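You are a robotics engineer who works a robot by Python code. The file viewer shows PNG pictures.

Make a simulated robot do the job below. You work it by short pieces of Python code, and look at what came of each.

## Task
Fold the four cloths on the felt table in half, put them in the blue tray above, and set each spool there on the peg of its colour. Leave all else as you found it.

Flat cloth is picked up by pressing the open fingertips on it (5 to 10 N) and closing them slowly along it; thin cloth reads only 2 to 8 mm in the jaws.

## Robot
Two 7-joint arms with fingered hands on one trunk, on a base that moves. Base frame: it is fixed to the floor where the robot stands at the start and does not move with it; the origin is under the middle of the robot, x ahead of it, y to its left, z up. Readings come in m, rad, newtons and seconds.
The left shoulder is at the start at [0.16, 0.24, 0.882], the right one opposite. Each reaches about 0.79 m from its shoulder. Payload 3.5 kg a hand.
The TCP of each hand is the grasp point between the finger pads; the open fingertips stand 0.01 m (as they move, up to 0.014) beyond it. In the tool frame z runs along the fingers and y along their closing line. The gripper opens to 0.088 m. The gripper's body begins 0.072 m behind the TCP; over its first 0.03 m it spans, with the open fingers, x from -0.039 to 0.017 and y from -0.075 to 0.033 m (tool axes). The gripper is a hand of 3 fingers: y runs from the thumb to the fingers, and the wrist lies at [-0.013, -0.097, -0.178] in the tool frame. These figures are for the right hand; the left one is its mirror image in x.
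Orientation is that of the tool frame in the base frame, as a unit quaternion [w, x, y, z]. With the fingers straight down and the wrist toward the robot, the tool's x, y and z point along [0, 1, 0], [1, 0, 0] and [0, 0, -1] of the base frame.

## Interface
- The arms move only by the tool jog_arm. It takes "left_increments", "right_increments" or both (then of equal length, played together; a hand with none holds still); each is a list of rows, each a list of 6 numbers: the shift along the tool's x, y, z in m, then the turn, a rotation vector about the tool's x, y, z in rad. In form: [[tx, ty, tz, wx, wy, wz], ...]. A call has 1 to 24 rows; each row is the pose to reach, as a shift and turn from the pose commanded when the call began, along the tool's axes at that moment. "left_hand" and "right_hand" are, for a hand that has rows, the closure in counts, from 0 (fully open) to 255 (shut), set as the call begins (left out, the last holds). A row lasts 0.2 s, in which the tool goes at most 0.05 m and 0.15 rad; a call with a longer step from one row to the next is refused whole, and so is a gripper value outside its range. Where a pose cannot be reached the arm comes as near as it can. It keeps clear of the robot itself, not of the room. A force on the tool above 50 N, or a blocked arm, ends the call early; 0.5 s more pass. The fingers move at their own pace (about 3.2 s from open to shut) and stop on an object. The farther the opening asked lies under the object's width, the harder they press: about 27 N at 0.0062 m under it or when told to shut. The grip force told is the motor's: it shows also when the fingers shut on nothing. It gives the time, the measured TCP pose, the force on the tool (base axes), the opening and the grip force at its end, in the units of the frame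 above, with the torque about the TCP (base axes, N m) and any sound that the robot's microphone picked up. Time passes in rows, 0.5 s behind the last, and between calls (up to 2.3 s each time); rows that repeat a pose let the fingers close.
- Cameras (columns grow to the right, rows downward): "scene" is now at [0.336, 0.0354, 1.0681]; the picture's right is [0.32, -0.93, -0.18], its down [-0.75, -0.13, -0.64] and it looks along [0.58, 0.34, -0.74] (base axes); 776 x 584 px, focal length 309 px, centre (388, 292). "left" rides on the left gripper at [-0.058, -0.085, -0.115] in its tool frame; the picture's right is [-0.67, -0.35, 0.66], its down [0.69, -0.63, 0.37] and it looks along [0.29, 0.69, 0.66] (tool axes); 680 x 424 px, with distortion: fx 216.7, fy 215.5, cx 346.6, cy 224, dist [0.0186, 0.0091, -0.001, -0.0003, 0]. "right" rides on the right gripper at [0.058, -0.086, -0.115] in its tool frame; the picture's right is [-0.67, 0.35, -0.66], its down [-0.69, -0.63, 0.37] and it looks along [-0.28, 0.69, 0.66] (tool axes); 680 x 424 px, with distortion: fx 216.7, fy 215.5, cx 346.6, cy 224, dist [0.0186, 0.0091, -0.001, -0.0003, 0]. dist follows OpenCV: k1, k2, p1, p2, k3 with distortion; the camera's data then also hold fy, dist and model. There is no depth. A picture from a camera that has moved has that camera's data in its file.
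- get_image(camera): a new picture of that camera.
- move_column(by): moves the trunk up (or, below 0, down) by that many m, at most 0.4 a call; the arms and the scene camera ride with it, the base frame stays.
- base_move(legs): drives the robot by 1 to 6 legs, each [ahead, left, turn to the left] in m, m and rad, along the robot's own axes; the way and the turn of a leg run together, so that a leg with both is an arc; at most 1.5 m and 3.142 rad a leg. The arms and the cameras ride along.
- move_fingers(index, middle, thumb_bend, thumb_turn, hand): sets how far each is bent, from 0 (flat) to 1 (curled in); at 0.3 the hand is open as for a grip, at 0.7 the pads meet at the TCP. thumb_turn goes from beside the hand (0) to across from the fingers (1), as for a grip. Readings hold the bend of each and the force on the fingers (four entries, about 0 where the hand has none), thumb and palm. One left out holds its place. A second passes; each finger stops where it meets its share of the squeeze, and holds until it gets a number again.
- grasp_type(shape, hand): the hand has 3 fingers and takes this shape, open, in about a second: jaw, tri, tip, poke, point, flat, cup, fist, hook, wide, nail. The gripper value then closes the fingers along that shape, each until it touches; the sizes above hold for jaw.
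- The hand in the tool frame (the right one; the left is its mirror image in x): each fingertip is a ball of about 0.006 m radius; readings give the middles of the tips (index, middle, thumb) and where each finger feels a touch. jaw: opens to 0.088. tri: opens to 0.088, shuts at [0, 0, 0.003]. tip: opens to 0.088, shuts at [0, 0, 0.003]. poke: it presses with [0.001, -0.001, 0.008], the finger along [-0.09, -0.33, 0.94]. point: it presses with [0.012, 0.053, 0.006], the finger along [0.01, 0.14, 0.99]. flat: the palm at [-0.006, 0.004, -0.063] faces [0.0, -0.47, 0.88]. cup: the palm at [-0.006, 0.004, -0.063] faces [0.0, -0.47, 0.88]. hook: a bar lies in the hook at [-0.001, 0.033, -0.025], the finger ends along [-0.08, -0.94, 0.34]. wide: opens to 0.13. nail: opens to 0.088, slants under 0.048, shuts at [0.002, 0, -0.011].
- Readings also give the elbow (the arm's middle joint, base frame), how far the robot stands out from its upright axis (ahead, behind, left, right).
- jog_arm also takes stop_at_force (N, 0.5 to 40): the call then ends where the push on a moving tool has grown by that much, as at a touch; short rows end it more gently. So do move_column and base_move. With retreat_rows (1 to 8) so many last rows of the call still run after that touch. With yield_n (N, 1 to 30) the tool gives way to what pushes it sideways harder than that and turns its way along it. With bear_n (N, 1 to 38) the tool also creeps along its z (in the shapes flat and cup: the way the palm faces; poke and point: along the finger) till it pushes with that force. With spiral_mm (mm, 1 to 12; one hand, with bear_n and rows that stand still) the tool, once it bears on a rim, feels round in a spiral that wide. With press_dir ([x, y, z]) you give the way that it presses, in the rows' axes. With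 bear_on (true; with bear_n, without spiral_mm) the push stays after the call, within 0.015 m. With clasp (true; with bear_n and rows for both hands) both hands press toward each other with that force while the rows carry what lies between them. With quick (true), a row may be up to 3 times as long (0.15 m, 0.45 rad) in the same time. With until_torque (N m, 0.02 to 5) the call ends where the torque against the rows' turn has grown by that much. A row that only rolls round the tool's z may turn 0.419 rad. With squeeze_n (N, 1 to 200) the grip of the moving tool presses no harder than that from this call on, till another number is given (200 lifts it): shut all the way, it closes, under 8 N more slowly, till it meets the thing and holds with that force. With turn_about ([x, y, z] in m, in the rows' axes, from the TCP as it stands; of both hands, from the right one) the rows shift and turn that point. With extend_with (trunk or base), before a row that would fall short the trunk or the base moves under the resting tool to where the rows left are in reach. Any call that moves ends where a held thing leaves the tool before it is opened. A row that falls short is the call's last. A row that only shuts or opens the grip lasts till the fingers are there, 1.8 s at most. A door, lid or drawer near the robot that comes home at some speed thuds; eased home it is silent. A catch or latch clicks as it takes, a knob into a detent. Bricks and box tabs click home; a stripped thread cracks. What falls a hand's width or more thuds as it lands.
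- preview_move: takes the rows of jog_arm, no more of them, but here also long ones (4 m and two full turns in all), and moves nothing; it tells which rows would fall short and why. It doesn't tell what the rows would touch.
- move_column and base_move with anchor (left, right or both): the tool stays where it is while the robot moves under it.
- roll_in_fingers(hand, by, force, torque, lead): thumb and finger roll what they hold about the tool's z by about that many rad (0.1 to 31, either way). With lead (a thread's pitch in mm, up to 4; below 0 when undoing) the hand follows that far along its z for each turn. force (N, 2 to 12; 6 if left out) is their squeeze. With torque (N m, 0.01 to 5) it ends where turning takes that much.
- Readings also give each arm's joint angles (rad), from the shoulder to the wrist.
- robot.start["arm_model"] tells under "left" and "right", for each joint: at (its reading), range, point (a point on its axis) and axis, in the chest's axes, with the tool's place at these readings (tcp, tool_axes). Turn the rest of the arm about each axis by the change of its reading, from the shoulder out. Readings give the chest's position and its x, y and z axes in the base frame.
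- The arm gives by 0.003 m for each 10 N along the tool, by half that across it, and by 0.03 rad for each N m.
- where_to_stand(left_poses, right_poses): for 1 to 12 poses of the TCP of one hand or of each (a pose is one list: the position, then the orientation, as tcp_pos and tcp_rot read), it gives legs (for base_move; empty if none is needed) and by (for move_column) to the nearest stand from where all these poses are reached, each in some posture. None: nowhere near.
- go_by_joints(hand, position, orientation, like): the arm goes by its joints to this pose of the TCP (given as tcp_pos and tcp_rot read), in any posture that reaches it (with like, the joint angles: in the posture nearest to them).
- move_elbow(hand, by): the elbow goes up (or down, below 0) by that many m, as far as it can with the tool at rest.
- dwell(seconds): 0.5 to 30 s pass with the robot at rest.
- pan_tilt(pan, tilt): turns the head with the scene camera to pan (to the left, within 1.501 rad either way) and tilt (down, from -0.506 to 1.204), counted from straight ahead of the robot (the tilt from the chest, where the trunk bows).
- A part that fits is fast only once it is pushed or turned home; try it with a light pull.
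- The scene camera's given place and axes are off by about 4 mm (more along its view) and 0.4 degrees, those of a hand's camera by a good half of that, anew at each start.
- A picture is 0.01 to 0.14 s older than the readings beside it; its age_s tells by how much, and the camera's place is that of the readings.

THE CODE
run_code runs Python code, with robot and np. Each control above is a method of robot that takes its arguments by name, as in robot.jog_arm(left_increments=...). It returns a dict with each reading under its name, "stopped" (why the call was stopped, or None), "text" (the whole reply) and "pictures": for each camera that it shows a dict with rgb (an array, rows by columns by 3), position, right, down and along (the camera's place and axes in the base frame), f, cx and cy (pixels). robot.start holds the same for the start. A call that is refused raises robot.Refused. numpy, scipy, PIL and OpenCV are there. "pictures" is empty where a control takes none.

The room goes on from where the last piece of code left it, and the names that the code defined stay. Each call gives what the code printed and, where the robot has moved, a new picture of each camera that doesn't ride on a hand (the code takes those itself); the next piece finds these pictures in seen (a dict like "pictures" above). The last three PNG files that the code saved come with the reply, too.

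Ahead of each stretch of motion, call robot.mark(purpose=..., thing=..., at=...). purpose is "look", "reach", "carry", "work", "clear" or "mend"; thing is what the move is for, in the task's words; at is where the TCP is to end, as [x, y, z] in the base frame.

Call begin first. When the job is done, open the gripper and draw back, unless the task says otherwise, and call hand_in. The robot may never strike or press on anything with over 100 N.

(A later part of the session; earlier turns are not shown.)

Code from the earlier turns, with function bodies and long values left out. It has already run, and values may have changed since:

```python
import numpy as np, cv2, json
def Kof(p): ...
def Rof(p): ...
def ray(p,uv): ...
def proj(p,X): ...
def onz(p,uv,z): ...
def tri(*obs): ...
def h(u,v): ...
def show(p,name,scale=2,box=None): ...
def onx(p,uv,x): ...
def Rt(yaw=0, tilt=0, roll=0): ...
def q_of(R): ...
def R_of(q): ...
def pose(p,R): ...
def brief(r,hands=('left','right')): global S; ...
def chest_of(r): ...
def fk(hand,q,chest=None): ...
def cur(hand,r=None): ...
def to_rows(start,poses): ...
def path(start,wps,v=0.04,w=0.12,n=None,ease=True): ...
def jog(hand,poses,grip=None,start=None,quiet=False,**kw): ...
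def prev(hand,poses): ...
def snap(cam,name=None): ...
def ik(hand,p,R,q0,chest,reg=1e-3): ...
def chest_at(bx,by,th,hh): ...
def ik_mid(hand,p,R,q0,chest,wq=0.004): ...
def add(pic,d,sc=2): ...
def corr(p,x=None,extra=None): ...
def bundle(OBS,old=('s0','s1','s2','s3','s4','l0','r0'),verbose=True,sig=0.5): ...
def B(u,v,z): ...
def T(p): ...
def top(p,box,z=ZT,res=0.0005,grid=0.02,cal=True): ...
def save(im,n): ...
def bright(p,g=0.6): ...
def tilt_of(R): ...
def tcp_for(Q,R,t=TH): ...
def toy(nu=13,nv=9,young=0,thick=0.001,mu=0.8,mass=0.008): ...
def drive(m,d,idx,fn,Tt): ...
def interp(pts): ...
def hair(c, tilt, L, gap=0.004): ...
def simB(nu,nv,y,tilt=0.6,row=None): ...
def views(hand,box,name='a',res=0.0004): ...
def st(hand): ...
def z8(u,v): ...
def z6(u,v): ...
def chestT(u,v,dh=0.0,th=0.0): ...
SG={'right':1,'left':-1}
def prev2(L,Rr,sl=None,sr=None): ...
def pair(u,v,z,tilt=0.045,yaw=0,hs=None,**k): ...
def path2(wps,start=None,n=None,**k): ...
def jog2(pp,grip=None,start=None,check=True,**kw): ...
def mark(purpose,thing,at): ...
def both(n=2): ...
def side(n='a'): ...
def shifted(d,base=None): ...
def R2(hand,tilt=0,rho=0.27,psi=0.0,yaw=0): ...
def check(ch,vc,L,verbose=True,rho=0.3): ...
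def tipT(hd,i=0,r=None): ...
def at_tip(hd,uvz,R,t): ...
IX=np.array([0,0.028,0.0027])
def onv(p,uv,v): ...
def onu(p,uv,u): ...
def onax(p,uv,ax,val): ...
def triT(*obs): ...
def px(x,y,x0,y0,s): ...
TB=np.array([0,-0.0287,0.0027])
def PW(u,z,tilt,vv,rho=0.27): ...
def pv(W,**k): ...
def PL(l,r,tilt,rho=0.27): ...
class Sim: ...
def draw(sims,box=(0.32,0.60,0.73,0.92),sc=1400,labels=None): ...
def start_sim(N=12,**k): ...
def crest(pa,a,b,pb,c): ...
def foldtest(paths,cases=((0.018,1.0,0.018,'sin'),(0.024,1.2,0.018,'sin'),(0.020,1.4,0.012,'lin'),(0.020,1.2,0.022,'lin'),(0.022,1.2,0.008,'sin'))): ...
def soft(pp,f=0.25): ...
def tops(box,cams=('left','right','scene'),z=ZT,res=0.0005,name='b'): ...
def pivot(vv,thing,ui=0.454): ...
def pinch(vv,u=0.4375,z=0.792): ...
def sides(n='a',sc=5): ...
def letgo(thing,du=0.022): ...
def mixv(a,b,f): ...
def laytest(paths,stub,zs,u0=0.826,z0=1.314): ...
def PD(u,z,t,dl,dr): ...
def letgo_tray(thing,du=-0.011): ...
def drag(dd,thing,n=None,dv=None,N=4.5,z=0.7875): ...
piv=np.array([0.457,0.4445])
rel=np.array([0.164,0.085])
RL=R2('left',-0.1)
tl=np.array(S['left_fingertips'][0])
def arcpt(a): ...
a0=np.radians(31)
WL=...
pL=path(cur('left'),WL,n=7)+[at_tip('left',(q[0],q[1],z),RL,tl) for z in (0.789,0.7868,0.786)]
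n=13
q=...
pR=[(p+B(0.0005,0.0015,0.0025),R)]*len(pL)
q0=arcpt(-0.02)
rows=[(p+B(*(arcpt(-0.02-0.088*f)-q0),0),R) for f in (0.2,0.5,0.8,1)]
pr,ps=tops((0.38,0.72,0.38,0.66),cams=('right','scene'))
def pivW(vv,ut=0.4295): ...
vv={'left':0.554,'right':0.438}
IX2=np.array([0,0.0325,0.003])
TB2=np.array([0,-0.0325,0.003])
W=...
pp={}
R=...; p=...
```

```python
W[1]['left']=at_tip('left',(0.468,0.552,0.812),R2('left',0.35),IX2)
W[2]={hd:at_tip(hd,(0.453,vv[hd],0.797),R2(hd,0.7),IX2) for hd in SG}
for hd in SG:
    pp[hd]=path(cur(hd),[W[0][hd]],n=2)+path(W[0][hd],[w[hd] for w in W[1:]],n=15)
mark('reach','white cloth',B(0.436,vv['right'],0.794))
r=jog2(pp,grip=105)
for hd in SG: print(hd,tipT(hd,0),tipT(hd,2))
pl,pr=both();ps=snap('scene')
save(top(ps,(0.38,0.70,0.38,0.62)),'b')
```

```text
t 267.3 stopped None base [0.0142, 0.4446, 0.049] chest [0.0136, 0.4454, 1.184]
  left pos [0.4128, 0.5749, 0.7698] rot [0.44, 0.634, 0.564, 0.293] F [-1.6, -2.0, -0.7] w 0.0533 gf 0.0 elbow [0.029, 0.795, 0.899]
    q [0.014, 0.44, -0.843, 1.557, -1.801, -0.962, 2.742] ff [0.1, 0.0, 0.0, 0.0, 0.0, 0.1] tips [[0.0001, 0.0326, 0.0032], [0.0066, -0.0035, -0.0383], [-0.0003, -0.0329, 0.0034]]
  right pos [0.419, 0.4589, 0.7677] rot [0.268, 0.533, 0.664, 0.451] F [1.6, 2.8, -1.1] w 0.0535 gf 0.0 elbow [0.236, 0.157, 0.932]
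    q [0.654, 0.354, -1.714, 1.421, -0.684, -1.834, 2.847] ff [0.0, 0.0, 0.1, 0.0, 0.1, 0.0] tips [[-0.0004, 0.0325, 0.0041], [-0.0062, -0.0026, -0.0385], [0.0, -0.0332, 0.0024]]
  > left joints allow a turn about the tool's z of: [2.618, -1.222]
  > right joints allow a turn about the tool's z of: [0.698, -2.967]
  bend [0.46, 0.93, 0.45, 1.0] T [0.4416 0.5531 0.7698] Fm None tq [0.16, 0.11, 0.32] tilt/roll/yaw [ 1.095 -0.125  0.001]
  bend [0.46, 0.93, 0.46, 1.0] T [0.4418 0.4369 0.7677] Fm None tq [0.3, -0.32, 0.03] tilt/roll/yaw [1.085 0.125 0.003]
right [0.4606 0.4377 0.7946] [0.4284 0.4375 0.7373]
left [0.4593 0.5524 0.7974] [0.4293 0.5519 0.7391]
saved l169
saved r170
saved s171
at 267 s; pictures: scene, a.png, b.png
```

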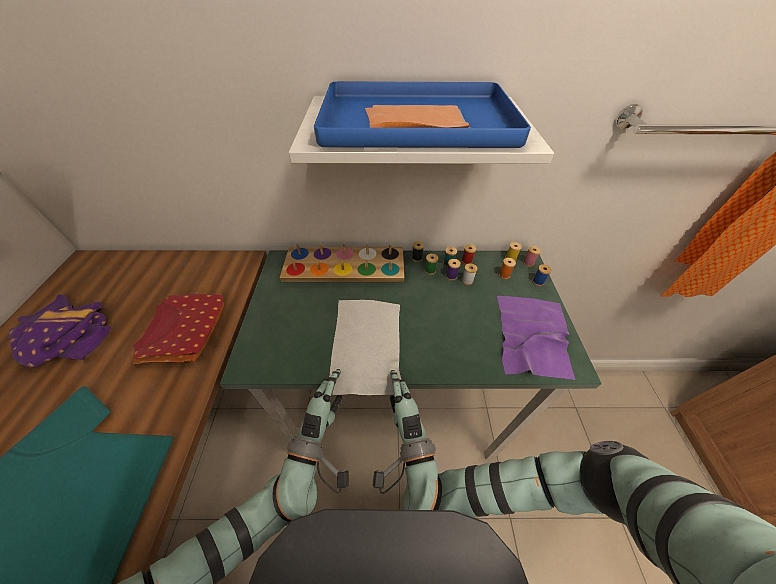

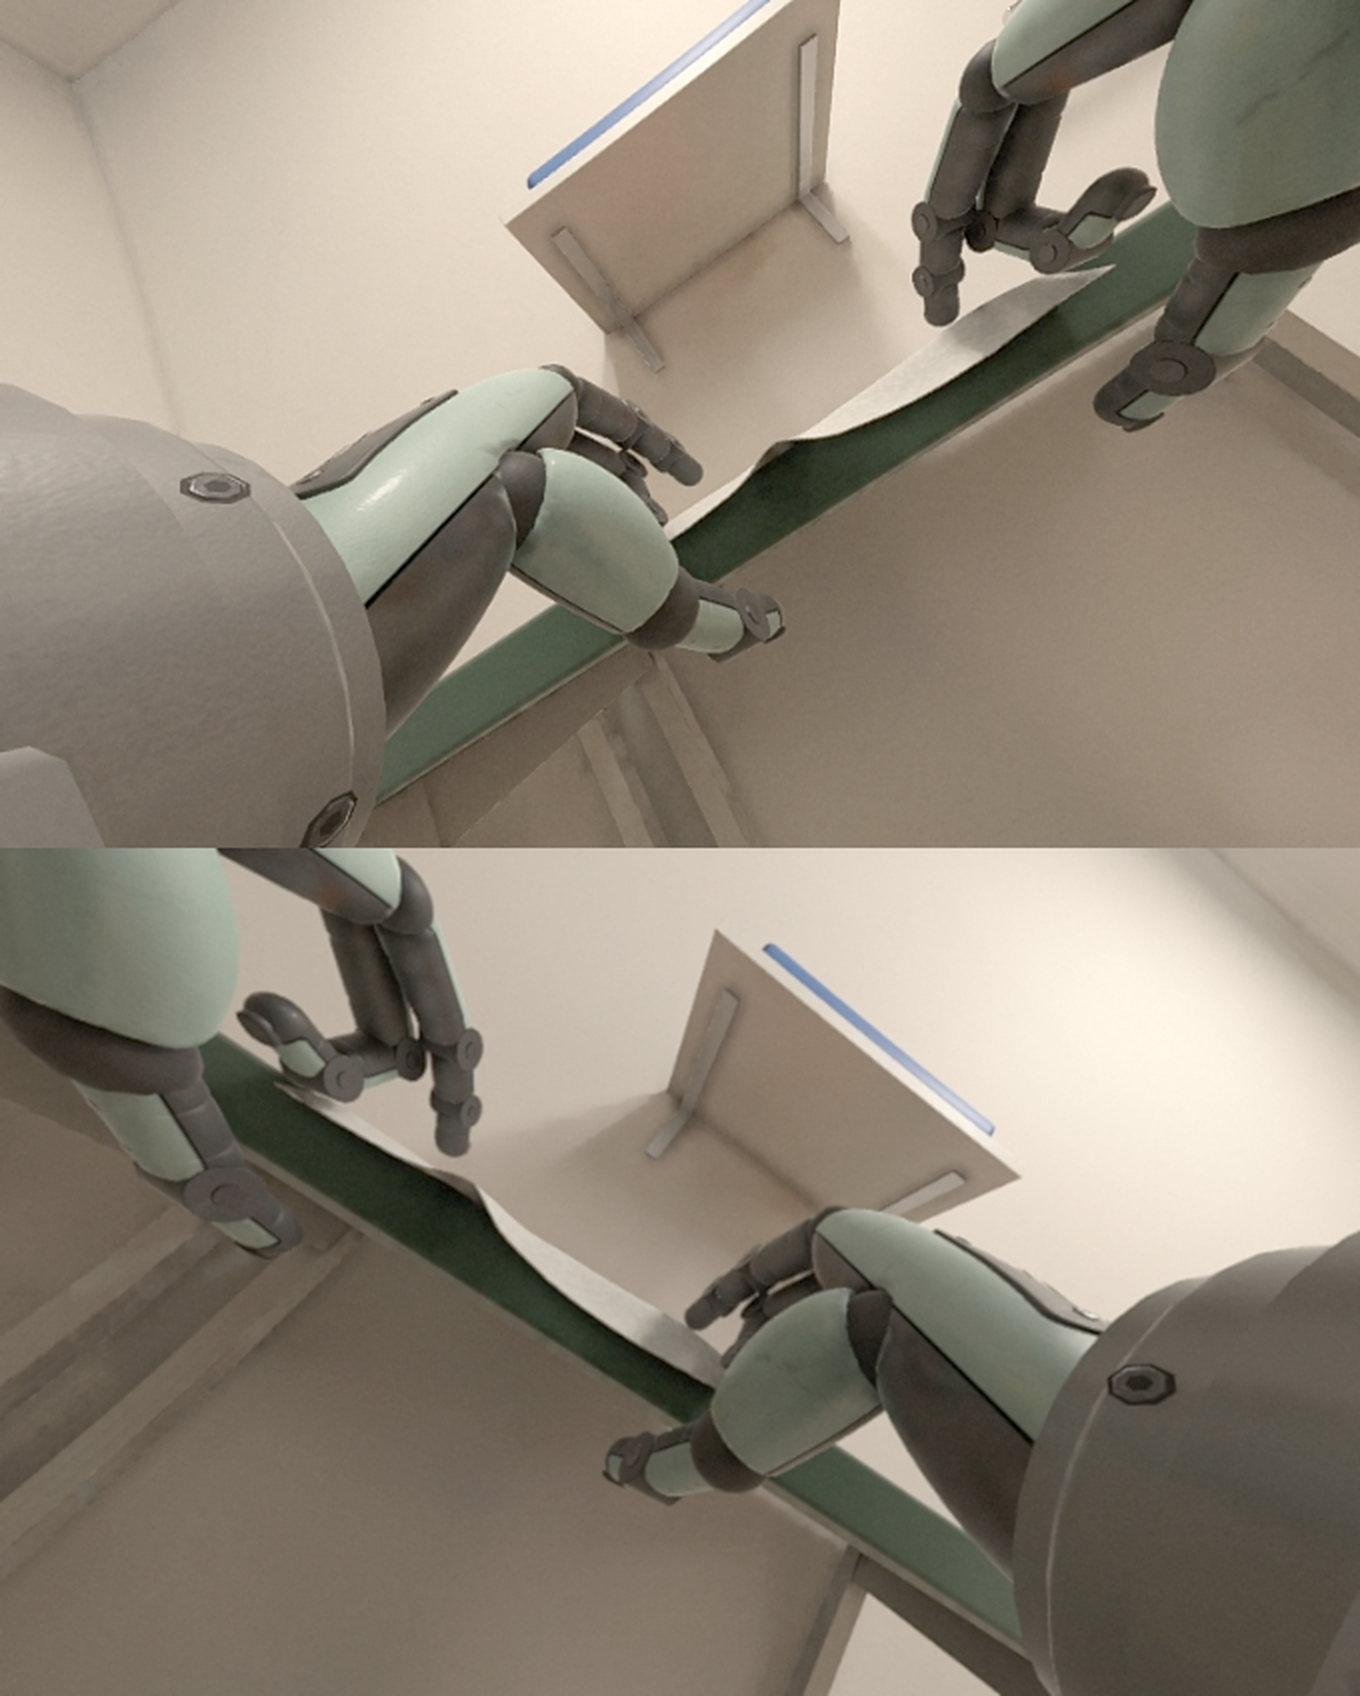

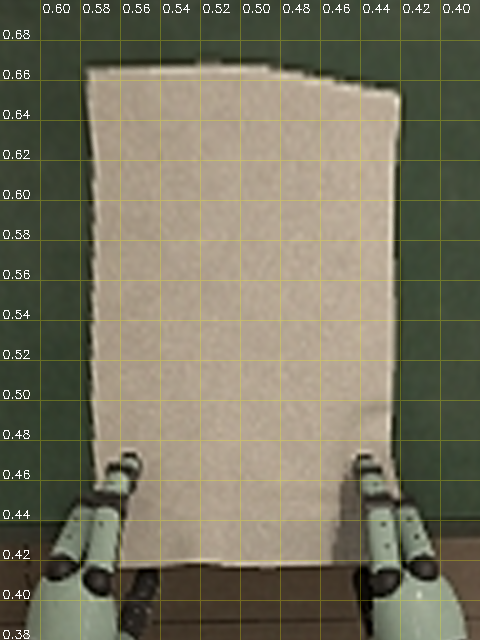

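```python
vv={'left':0.553,'right':0.439}
pp=path2([PW(0.436,0.795,1.1,vv)],n=4)
for hd in SG: pp[hd]+=[pp[hd][-1]]*11
r=jog2(pp,grip=255,squeeze_n=7)
for hd in SG: print(hd,tipT(hd,0),tipT(hd,2))
pl,pr=sides('a')
vv={'left':0.555,'right':0.437}
W=[PW(0.395,0.825,0.9,vv),PW(0.345,0.868,0.62,vv)]
print(pv(W,n=9))
```

```text
t 271.5 stopped None base [0.0142, 0.4446, 0.049] chest [0.0133, 0.4451, 1.1841]
  left pos [0.4075, 0.575, 0.7952] rot [0.44, 0.632, 0.565, 0.297] F [-2.1, -3.9, 0.0] w 0.0 gf 3.2 elbow [0.016, 0.802, 0.902]
    q [-0.026, 0.464, -0.82, 1.681, -1.765, -0.913, 2.634] ff [0.0, 0.2, 0.0, 0.0, 0.0, 0.0] tips [[-0.0029, -0.0031, 0.0024], [0.0074, -0.002, -0.0448], [0.0042, -0.0085, 0.0025]]
  right pos [0.4118, 0.4607, 0.7952] rot [0.273, 0.53, 0.662, 0.455] F [1.6, 1.4, -0.1] w 0.0 gf 7.0 elbow [0.239, 0.146, 0.936]
    q [0.661, 0.394, -1.696, 1.548, -0.682, -1.857, 2.765] ff [0.0, 0.1, 0.1, 0.0, 0.1, 0.1] tips [[0.0018, 0.0011, 0.003], [-0.007, -0.0019, -0.0481], [-0.0017, -0.0088, 0.0031]]
  > left joints allow a turn about the tool's z of: [2.618, -1.047]
  > right joints allow a turn about the tool's z of: [0.873, -2.793]
  bend [0.72, 0.97, 0.7, 1.0] T [0.4363 0.5535 0.7952] Fm [-2.43, -3.25, -0.74] tq [0.16, -0.02, 0.64] tilt/roll/yaw [ 1.1   -0.122  0.005]
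  bend [0.71, 1.0, 0.7, 1.0] T [0.4348 0.4391 0.7952] Fm [2.11, 1.68, 0.15] tq [0.29, -0.18, 0.16] tilt/roll/yaw [1.1   0.121 0.004]
right [0.4374 0.4417 0.7951] [0.4338 0.4383 0.7858]
left [0.4363 0.55   0.7917] [0.4356 0.5568 0.786 ]
saved l172
saved r173
(9, 'ok')
at 272 s; pictures: scene, a.png
```

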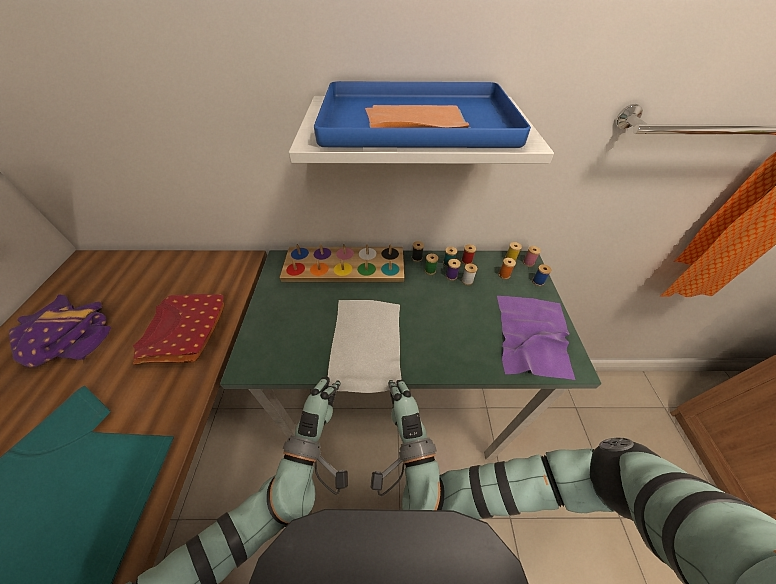

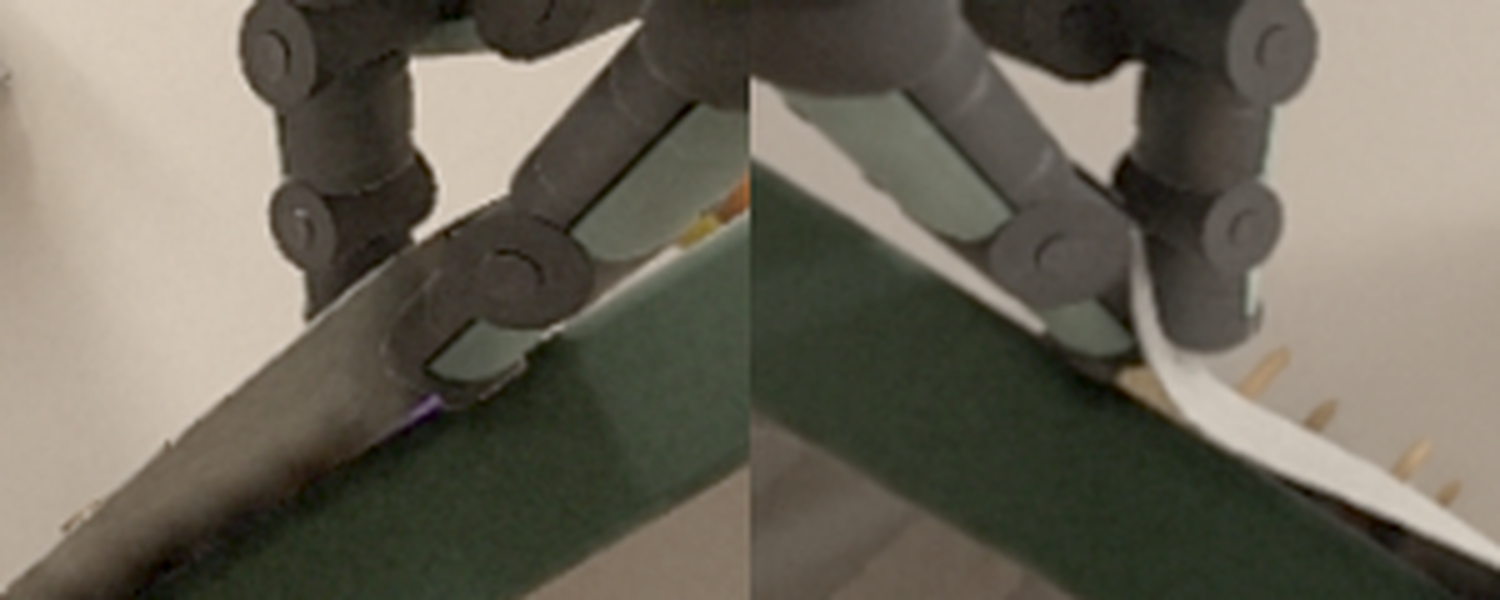

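```python
vv={'left':0.5545,'right':0.438}
W=[PW(0.395,0.825,0.9,vv),PW(0.345,0.868,0.62,vv)]
pp=path2(W,n=9)
mark('work','white cloth',W[-1]['right'][0])
r=jog2(pp)
ps,=tops((0.38,0.62,0.38,0.62),cams=('scene',),res=0.0004)
pl,pr=both()
```

```text
t 274.6 stopped None base [0.0142, 0.4446, 0.049] chest [0.0126, 0.4452, 1.1847]
  left pos [0.3163, 0.5715, 0.8679] rot [0.303, 0.679, 0.655, 0.132] F [-1.3, -2.2, 0.7] w 0.0 gf 3.0 elbow [-0.071, 0.821, 0.933]
    q [-0.312, 0.555, -0.754, 2.41, -0.621, -0.857, 1.442] ff [0.0, 0.0, 0.0, 0.0, 0.0, 0.0] tips [[-0.0039, -0.0014, 0.0016], [0.0074, -0.002, -0.0448], [0.0042, -0.0085, 0.0025]]
  right pos [0.3212, 0.4555, 0.8682] rot [0.118, 0.621, 0.712, 0.306] F [1.6, 3.0, -1.2] w 0.0 gf 6.6 elbow [0.214, 0.109, 0.934]
    q [0.555, 0.503, -1.559, 2.258, -0.204, -1.981, 2.309] ff [0.0, 0.0, 0.1, 0.0, 0.0, 0.1] tips [[0.0021, -0.0004, 0.0024], [-0.007, -0.0019, -0.0481], [-0.0017, -0.0094, 0.0031]]
  > left joints allow a turn about the tool's z of: [3.491, -0.524]
  > right joints allow a turn about the tool's z of: [1.047, -2.793]
  bend [0.72, 0.97, 0.7, 1.0] T [0.345  0.5546 0.8679] Fm None tq [0.4, 0.1, 0.27] tilt/roll/yaw [ 0.625 -0.22   0.001]
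  bend [0.71, 1.0, 0.7, 1.0] T [0.344  0.4385 0.8682] Fm None tq [0.13, -0.28, -0.1] tilt/roll/yaw [0.621 0.214 0.   ]
saved s174
saved l175
saved r176
at 275 s; pictures: scene, b.png, a.png
```

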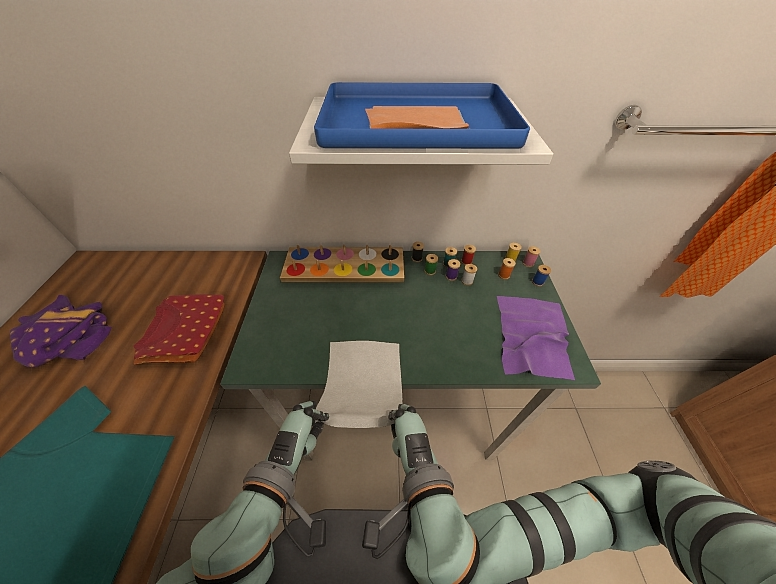

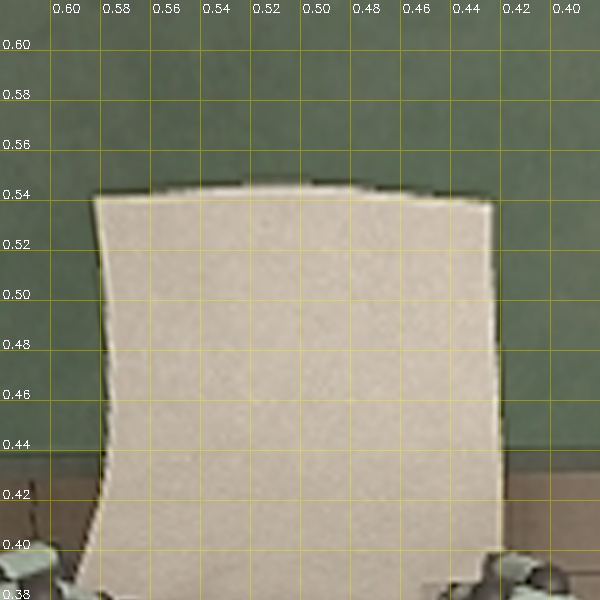

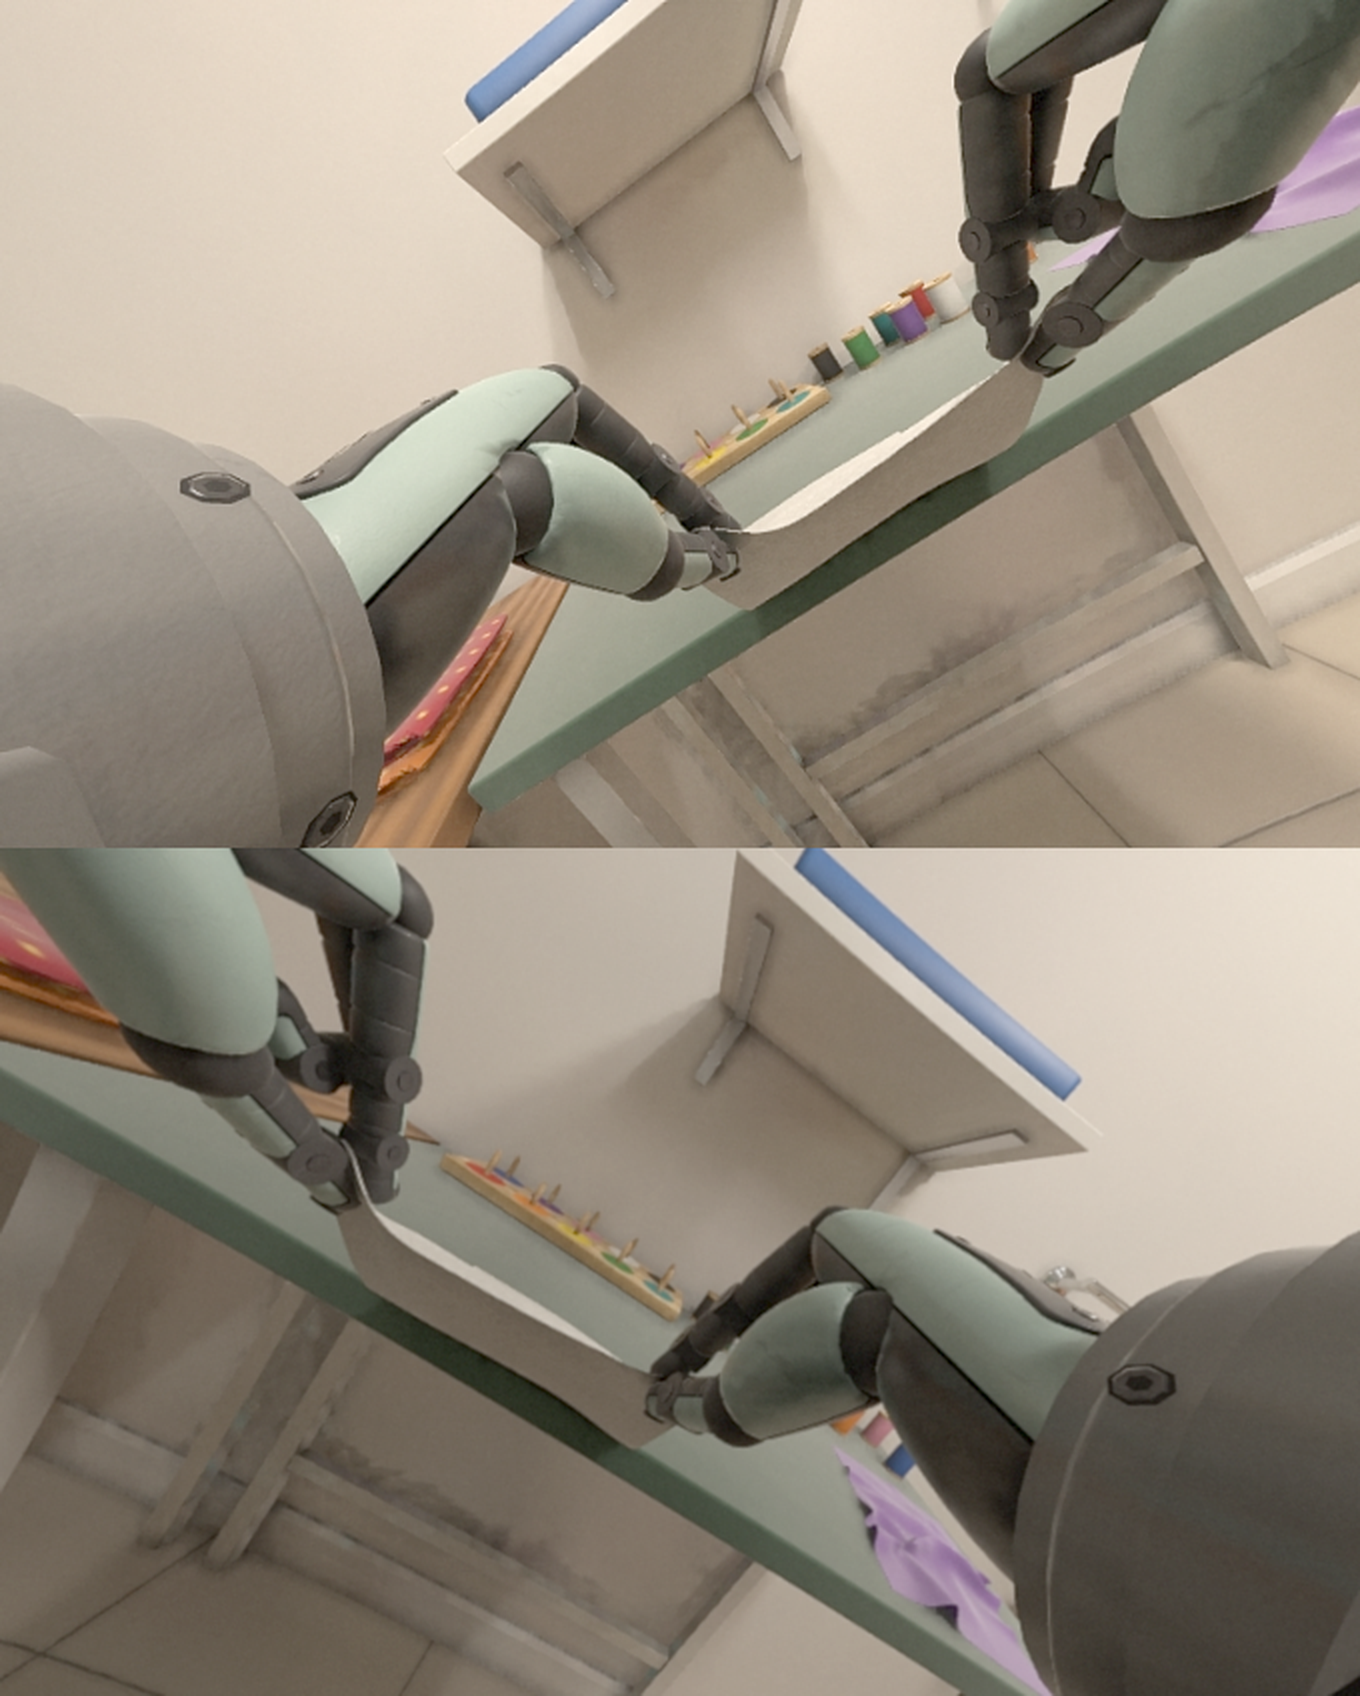

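```python
W=[PL((0.344,0.555,0.875),(0.345,0.439,0.874),0.64),
   PL((0.390,0.557,0.887),(0.390,0.441,0.887),0.45),
   PL((0.443,0.559,0.864),(0.443,0.443,0.864),-0.05),
   PL((0.486,0.560,0.820),(0.485,0.444,0.820),-0.45),
   PL((0.510,0.560,0.801),(0.509,0.444,0.801),-0.6)]
print(pv(W,n=18))
pp=path2(W,n=18)
mark('work','white cloth',W[-1]['right'][0])
r=jog2(pp)
pl,pr,ps=tops((0.39,0.57,0.39,0.62),res=0.0004)
show(np.vstack([bright(pl)[130:410,310:680],bright(pr)[130:410,20:390]]),'a',3)
```

```text
(18, 'ok')
t 281.8 stopped None base [0.0142, 0.4446, 0.049] chest [0.0155, 0.4453, 1.1843]
  left pos [0.4809, 0.5849, 0.7996] rot [-0.113, 0.622, 0.714, -0.301] F [0.5, -1.6, 2.8] w 0.0 gf 3.4 elbow [0.2269, 0.744, 0.944]
    q [0.639, 0.267, -0.304, 1.436, 1.304, -2.094, 1.36] ff [0.0, 0.1, 0.0, 0.0, 0.0, 0.1] tips [[-0.0025, -0.0015, 0.0019], [0.0076, -0.0015, -0.0457], [0.0043, -0.0068, 0.0024]]
  right pos [0.4864, 0.4699, 0.8005] rot [-0.296, 0.68, 0.66, -0.121] F [0.1, 0.7, -0.5] w 0.0 gf 6.9 elbow [0.323, 0.184, 1.009]
    q [0.96, 0.346, -0.899, 1.297, 1.443, -1.648, 1.574] ff [0.0, 0.1, 0.0, 0.0, 0.1, 0.2] tips [[0.0021, -0.0004, 0.0024], [-0.007, -0.0019, -0.0481], [-0.0026, -0.0086, 0.003]]
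  > left joints allow a turn about the tool's z of: [1.571, -1.047]
  > right joints allow a turn about the tool's z of: [1.047, -1.571]
  bend [0.72, 0.98, 0.7, 1.0] T [0.5101 0.5596 0.7996] Fm None tq [0.4, 0.1, -0.15] tilt/roll/yaw [-0.607 -0.215  0.004]
  bend [0.71, 1.0, 0.7, 1.0] T [0.5097 0.4445 0.8005] Fm None tq [-0.04, -0.14, 0.17] tilt/roll/yaw [-0.597  0.228  0.005]
saved l177
saved r178
saved s179
at 282 s; pictures: scene, b.png, a.png
```

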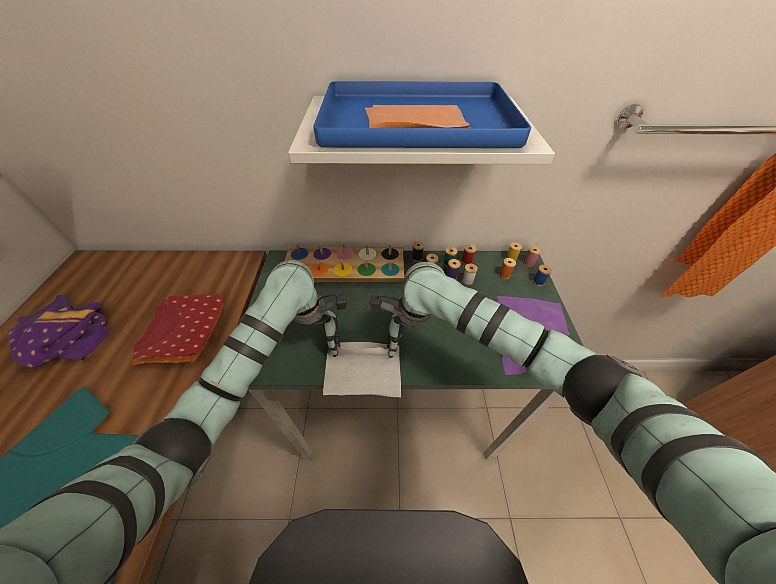

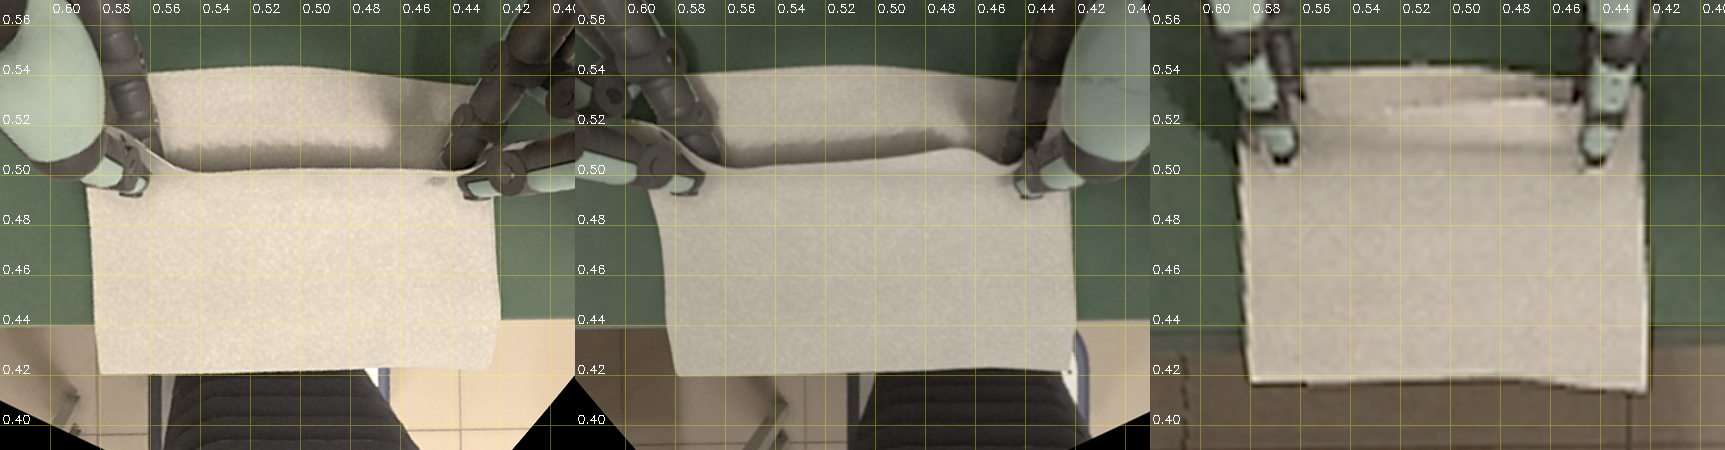

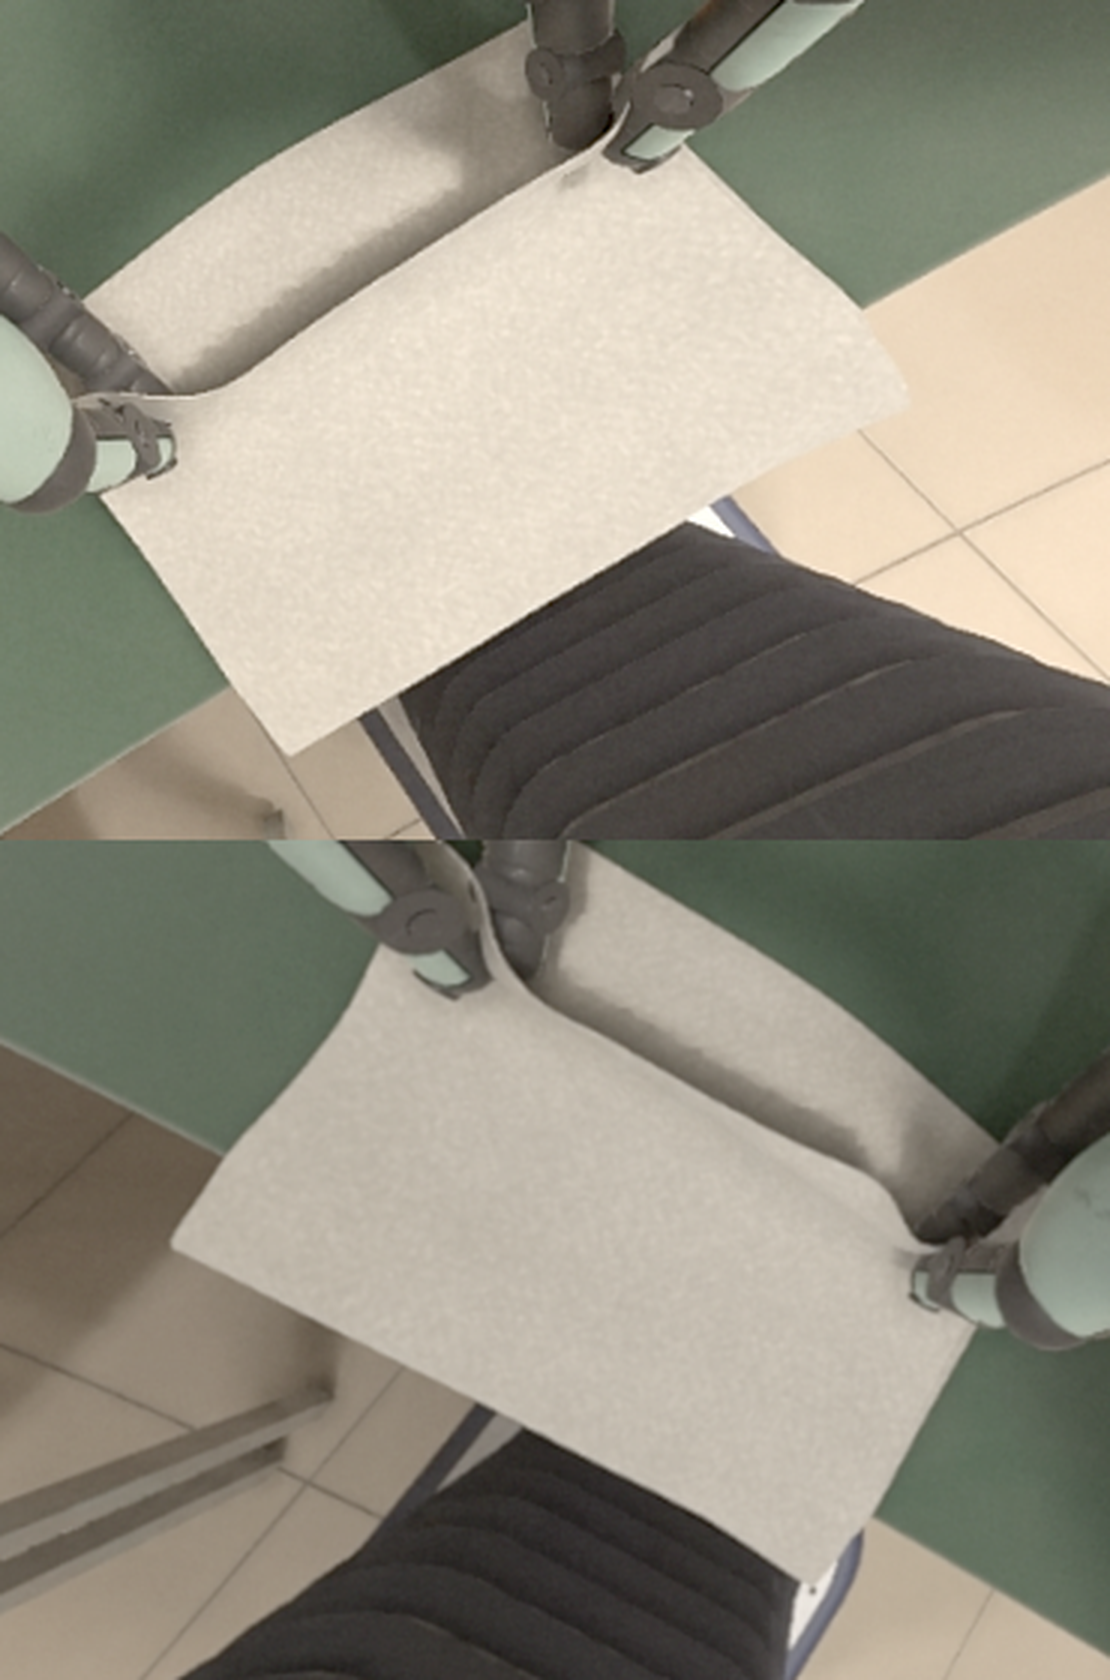

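```python
pp=path2([PL((0.519,0.560,0.8),(0.516,0.444,0.8),-0.6)],n=2)
mark('work','white cloth',pp['right'][-1][0])
r=jog2(pp)
letgo('white cloth')
pl,pr,ps=tops((0.39,0.57,0.39,0.62),res=0.0004)
show(np.vstack([bright(pl),bright(pr)]),'a',2)
```

```text
t 283.0 stopped None base [0.0142, 0.4446, 0.049] chest [0.0159, 0.4453, 1.1843]
  left pos [0.4897, 0.5856, 0.8003] rot [-0.107, 0.624, 0.713, -0.302] F [-0.8, -1.0, 1.9] w 0.0 gf 3.5 elbow [0.232, 0.743, 0.948]
    q [0.658, 0.265, -0.297, 1.403, 1.293, -2.063, 1.326] ff [0.0, 0.0, 0.0, 0.1, 0.0, 0.0] tips [[-0.0025, -0.0015, 0.0019], [0.0077, -0.0023, -0.0453], [0.0043, -0.0068, 0.0024]]
  right pos [0.4935, 0.4703, 0.8006] rot [-0.296, 0.68, 0.66, -0.121] F [0.4, 0.2, -2.0] w 0.0 gf 7.3 elbow [0.325, 0.188, 1.011]
    q [0.972, 0.335, -0.894, 1.26, 1.445, -1.639, 1.55] ff [0.0, 0.1, 0.0, 0.0, 0.0, 0.0] tips [[0.0023, -0.0006, 0.0024], [-0.007, -0.0019, -0.0481], [-0.0037, -0.0084, 0.0026]]
  > left joints allow a turn about the tool's z of: [1.571, -1.396]
  > right joints allow a turn about the tool's z of: [1.047, -1.396]
  bend [0.72, 0.97, 0.7, 1.0] T [0.5189 0.5599 0.8003] Fm None tq [0.11, -0.16, -0.1] tilt/roll/yaw [-0.599 -0.226 -0.003]
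  bend [0.72, 1.0, 0.7, 1.0] T [0.5168 0.4445 0.8006] Fm None tq [0.15, -0.11, 0.15] tilt/roll/yaw [-0.597  0.228  0.005]
t 285.5 stopped None base [0.0142, 0.4446, 0.049] chest [0.0153, 0.4452, 1.1843]
  left pos [0.5142, 0.5873, 0.8386] rot [-0.033, 0.652, 0.723, -0.226] F [0.2, -0.9, 1.8] w 0.0434 gf 0.1 elbow [0.229, 0.754, 0.948]
    q [0.646, 0.3, -0.298, 1.569, 1.171, -1.965, 1.295] ff [0.0, 0.0, 0.0, 0.0, 0.1, 0.1] tips [[-0.0004, 0.0278, 0.0042], [0.0071, -0.0027, -0.0395], [-0.0003, -0.0292, 0.0036]]
  right pos [0.5176, 0.4715, 0.8373] rot [-0.224, 0.689, 0.687, -0.047] F [0.1, 0.4, -2.6] w 0.0421 gf 0.1 elbow [0.33, 0.173, 1.02]
    q [0.99, 0.394, -0.897, 1.426, 1.281, -1.604, 1.625] ff [0.0, 0.0, 0.0, 0.1, 0.1, 0.0] tips [[0.0005, 0.0276, 0.0033], [-0.0071, -0.003, -0.0388], [0.0002, -0.0292, 0.0026]]
  > left joints allow a turn about the tool's z of: [1.745, -1.396]
  > right joints allow a turn about the tool's z of: [1.396, -1.745]
  bend [0.49, 0.93, 0.51, 1.0] T [0.5435 0.5603 0.8386] Fm None tq [0.33, 0.07, -0.06] tilt/roll/yaw [-0.379 -0.25   0.   ]
  bend [0.5, 0.93, 0.52, 1.0] T [0.541  0.4445 0.8373] Fm None tq [0.19, -0.28, 0.07] tilt/roll/yaw [-0.383  0.246 -0.002]
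saved l180
saved r181
saved s182
at 286 s; pictures: scene, b.png, a.png
```

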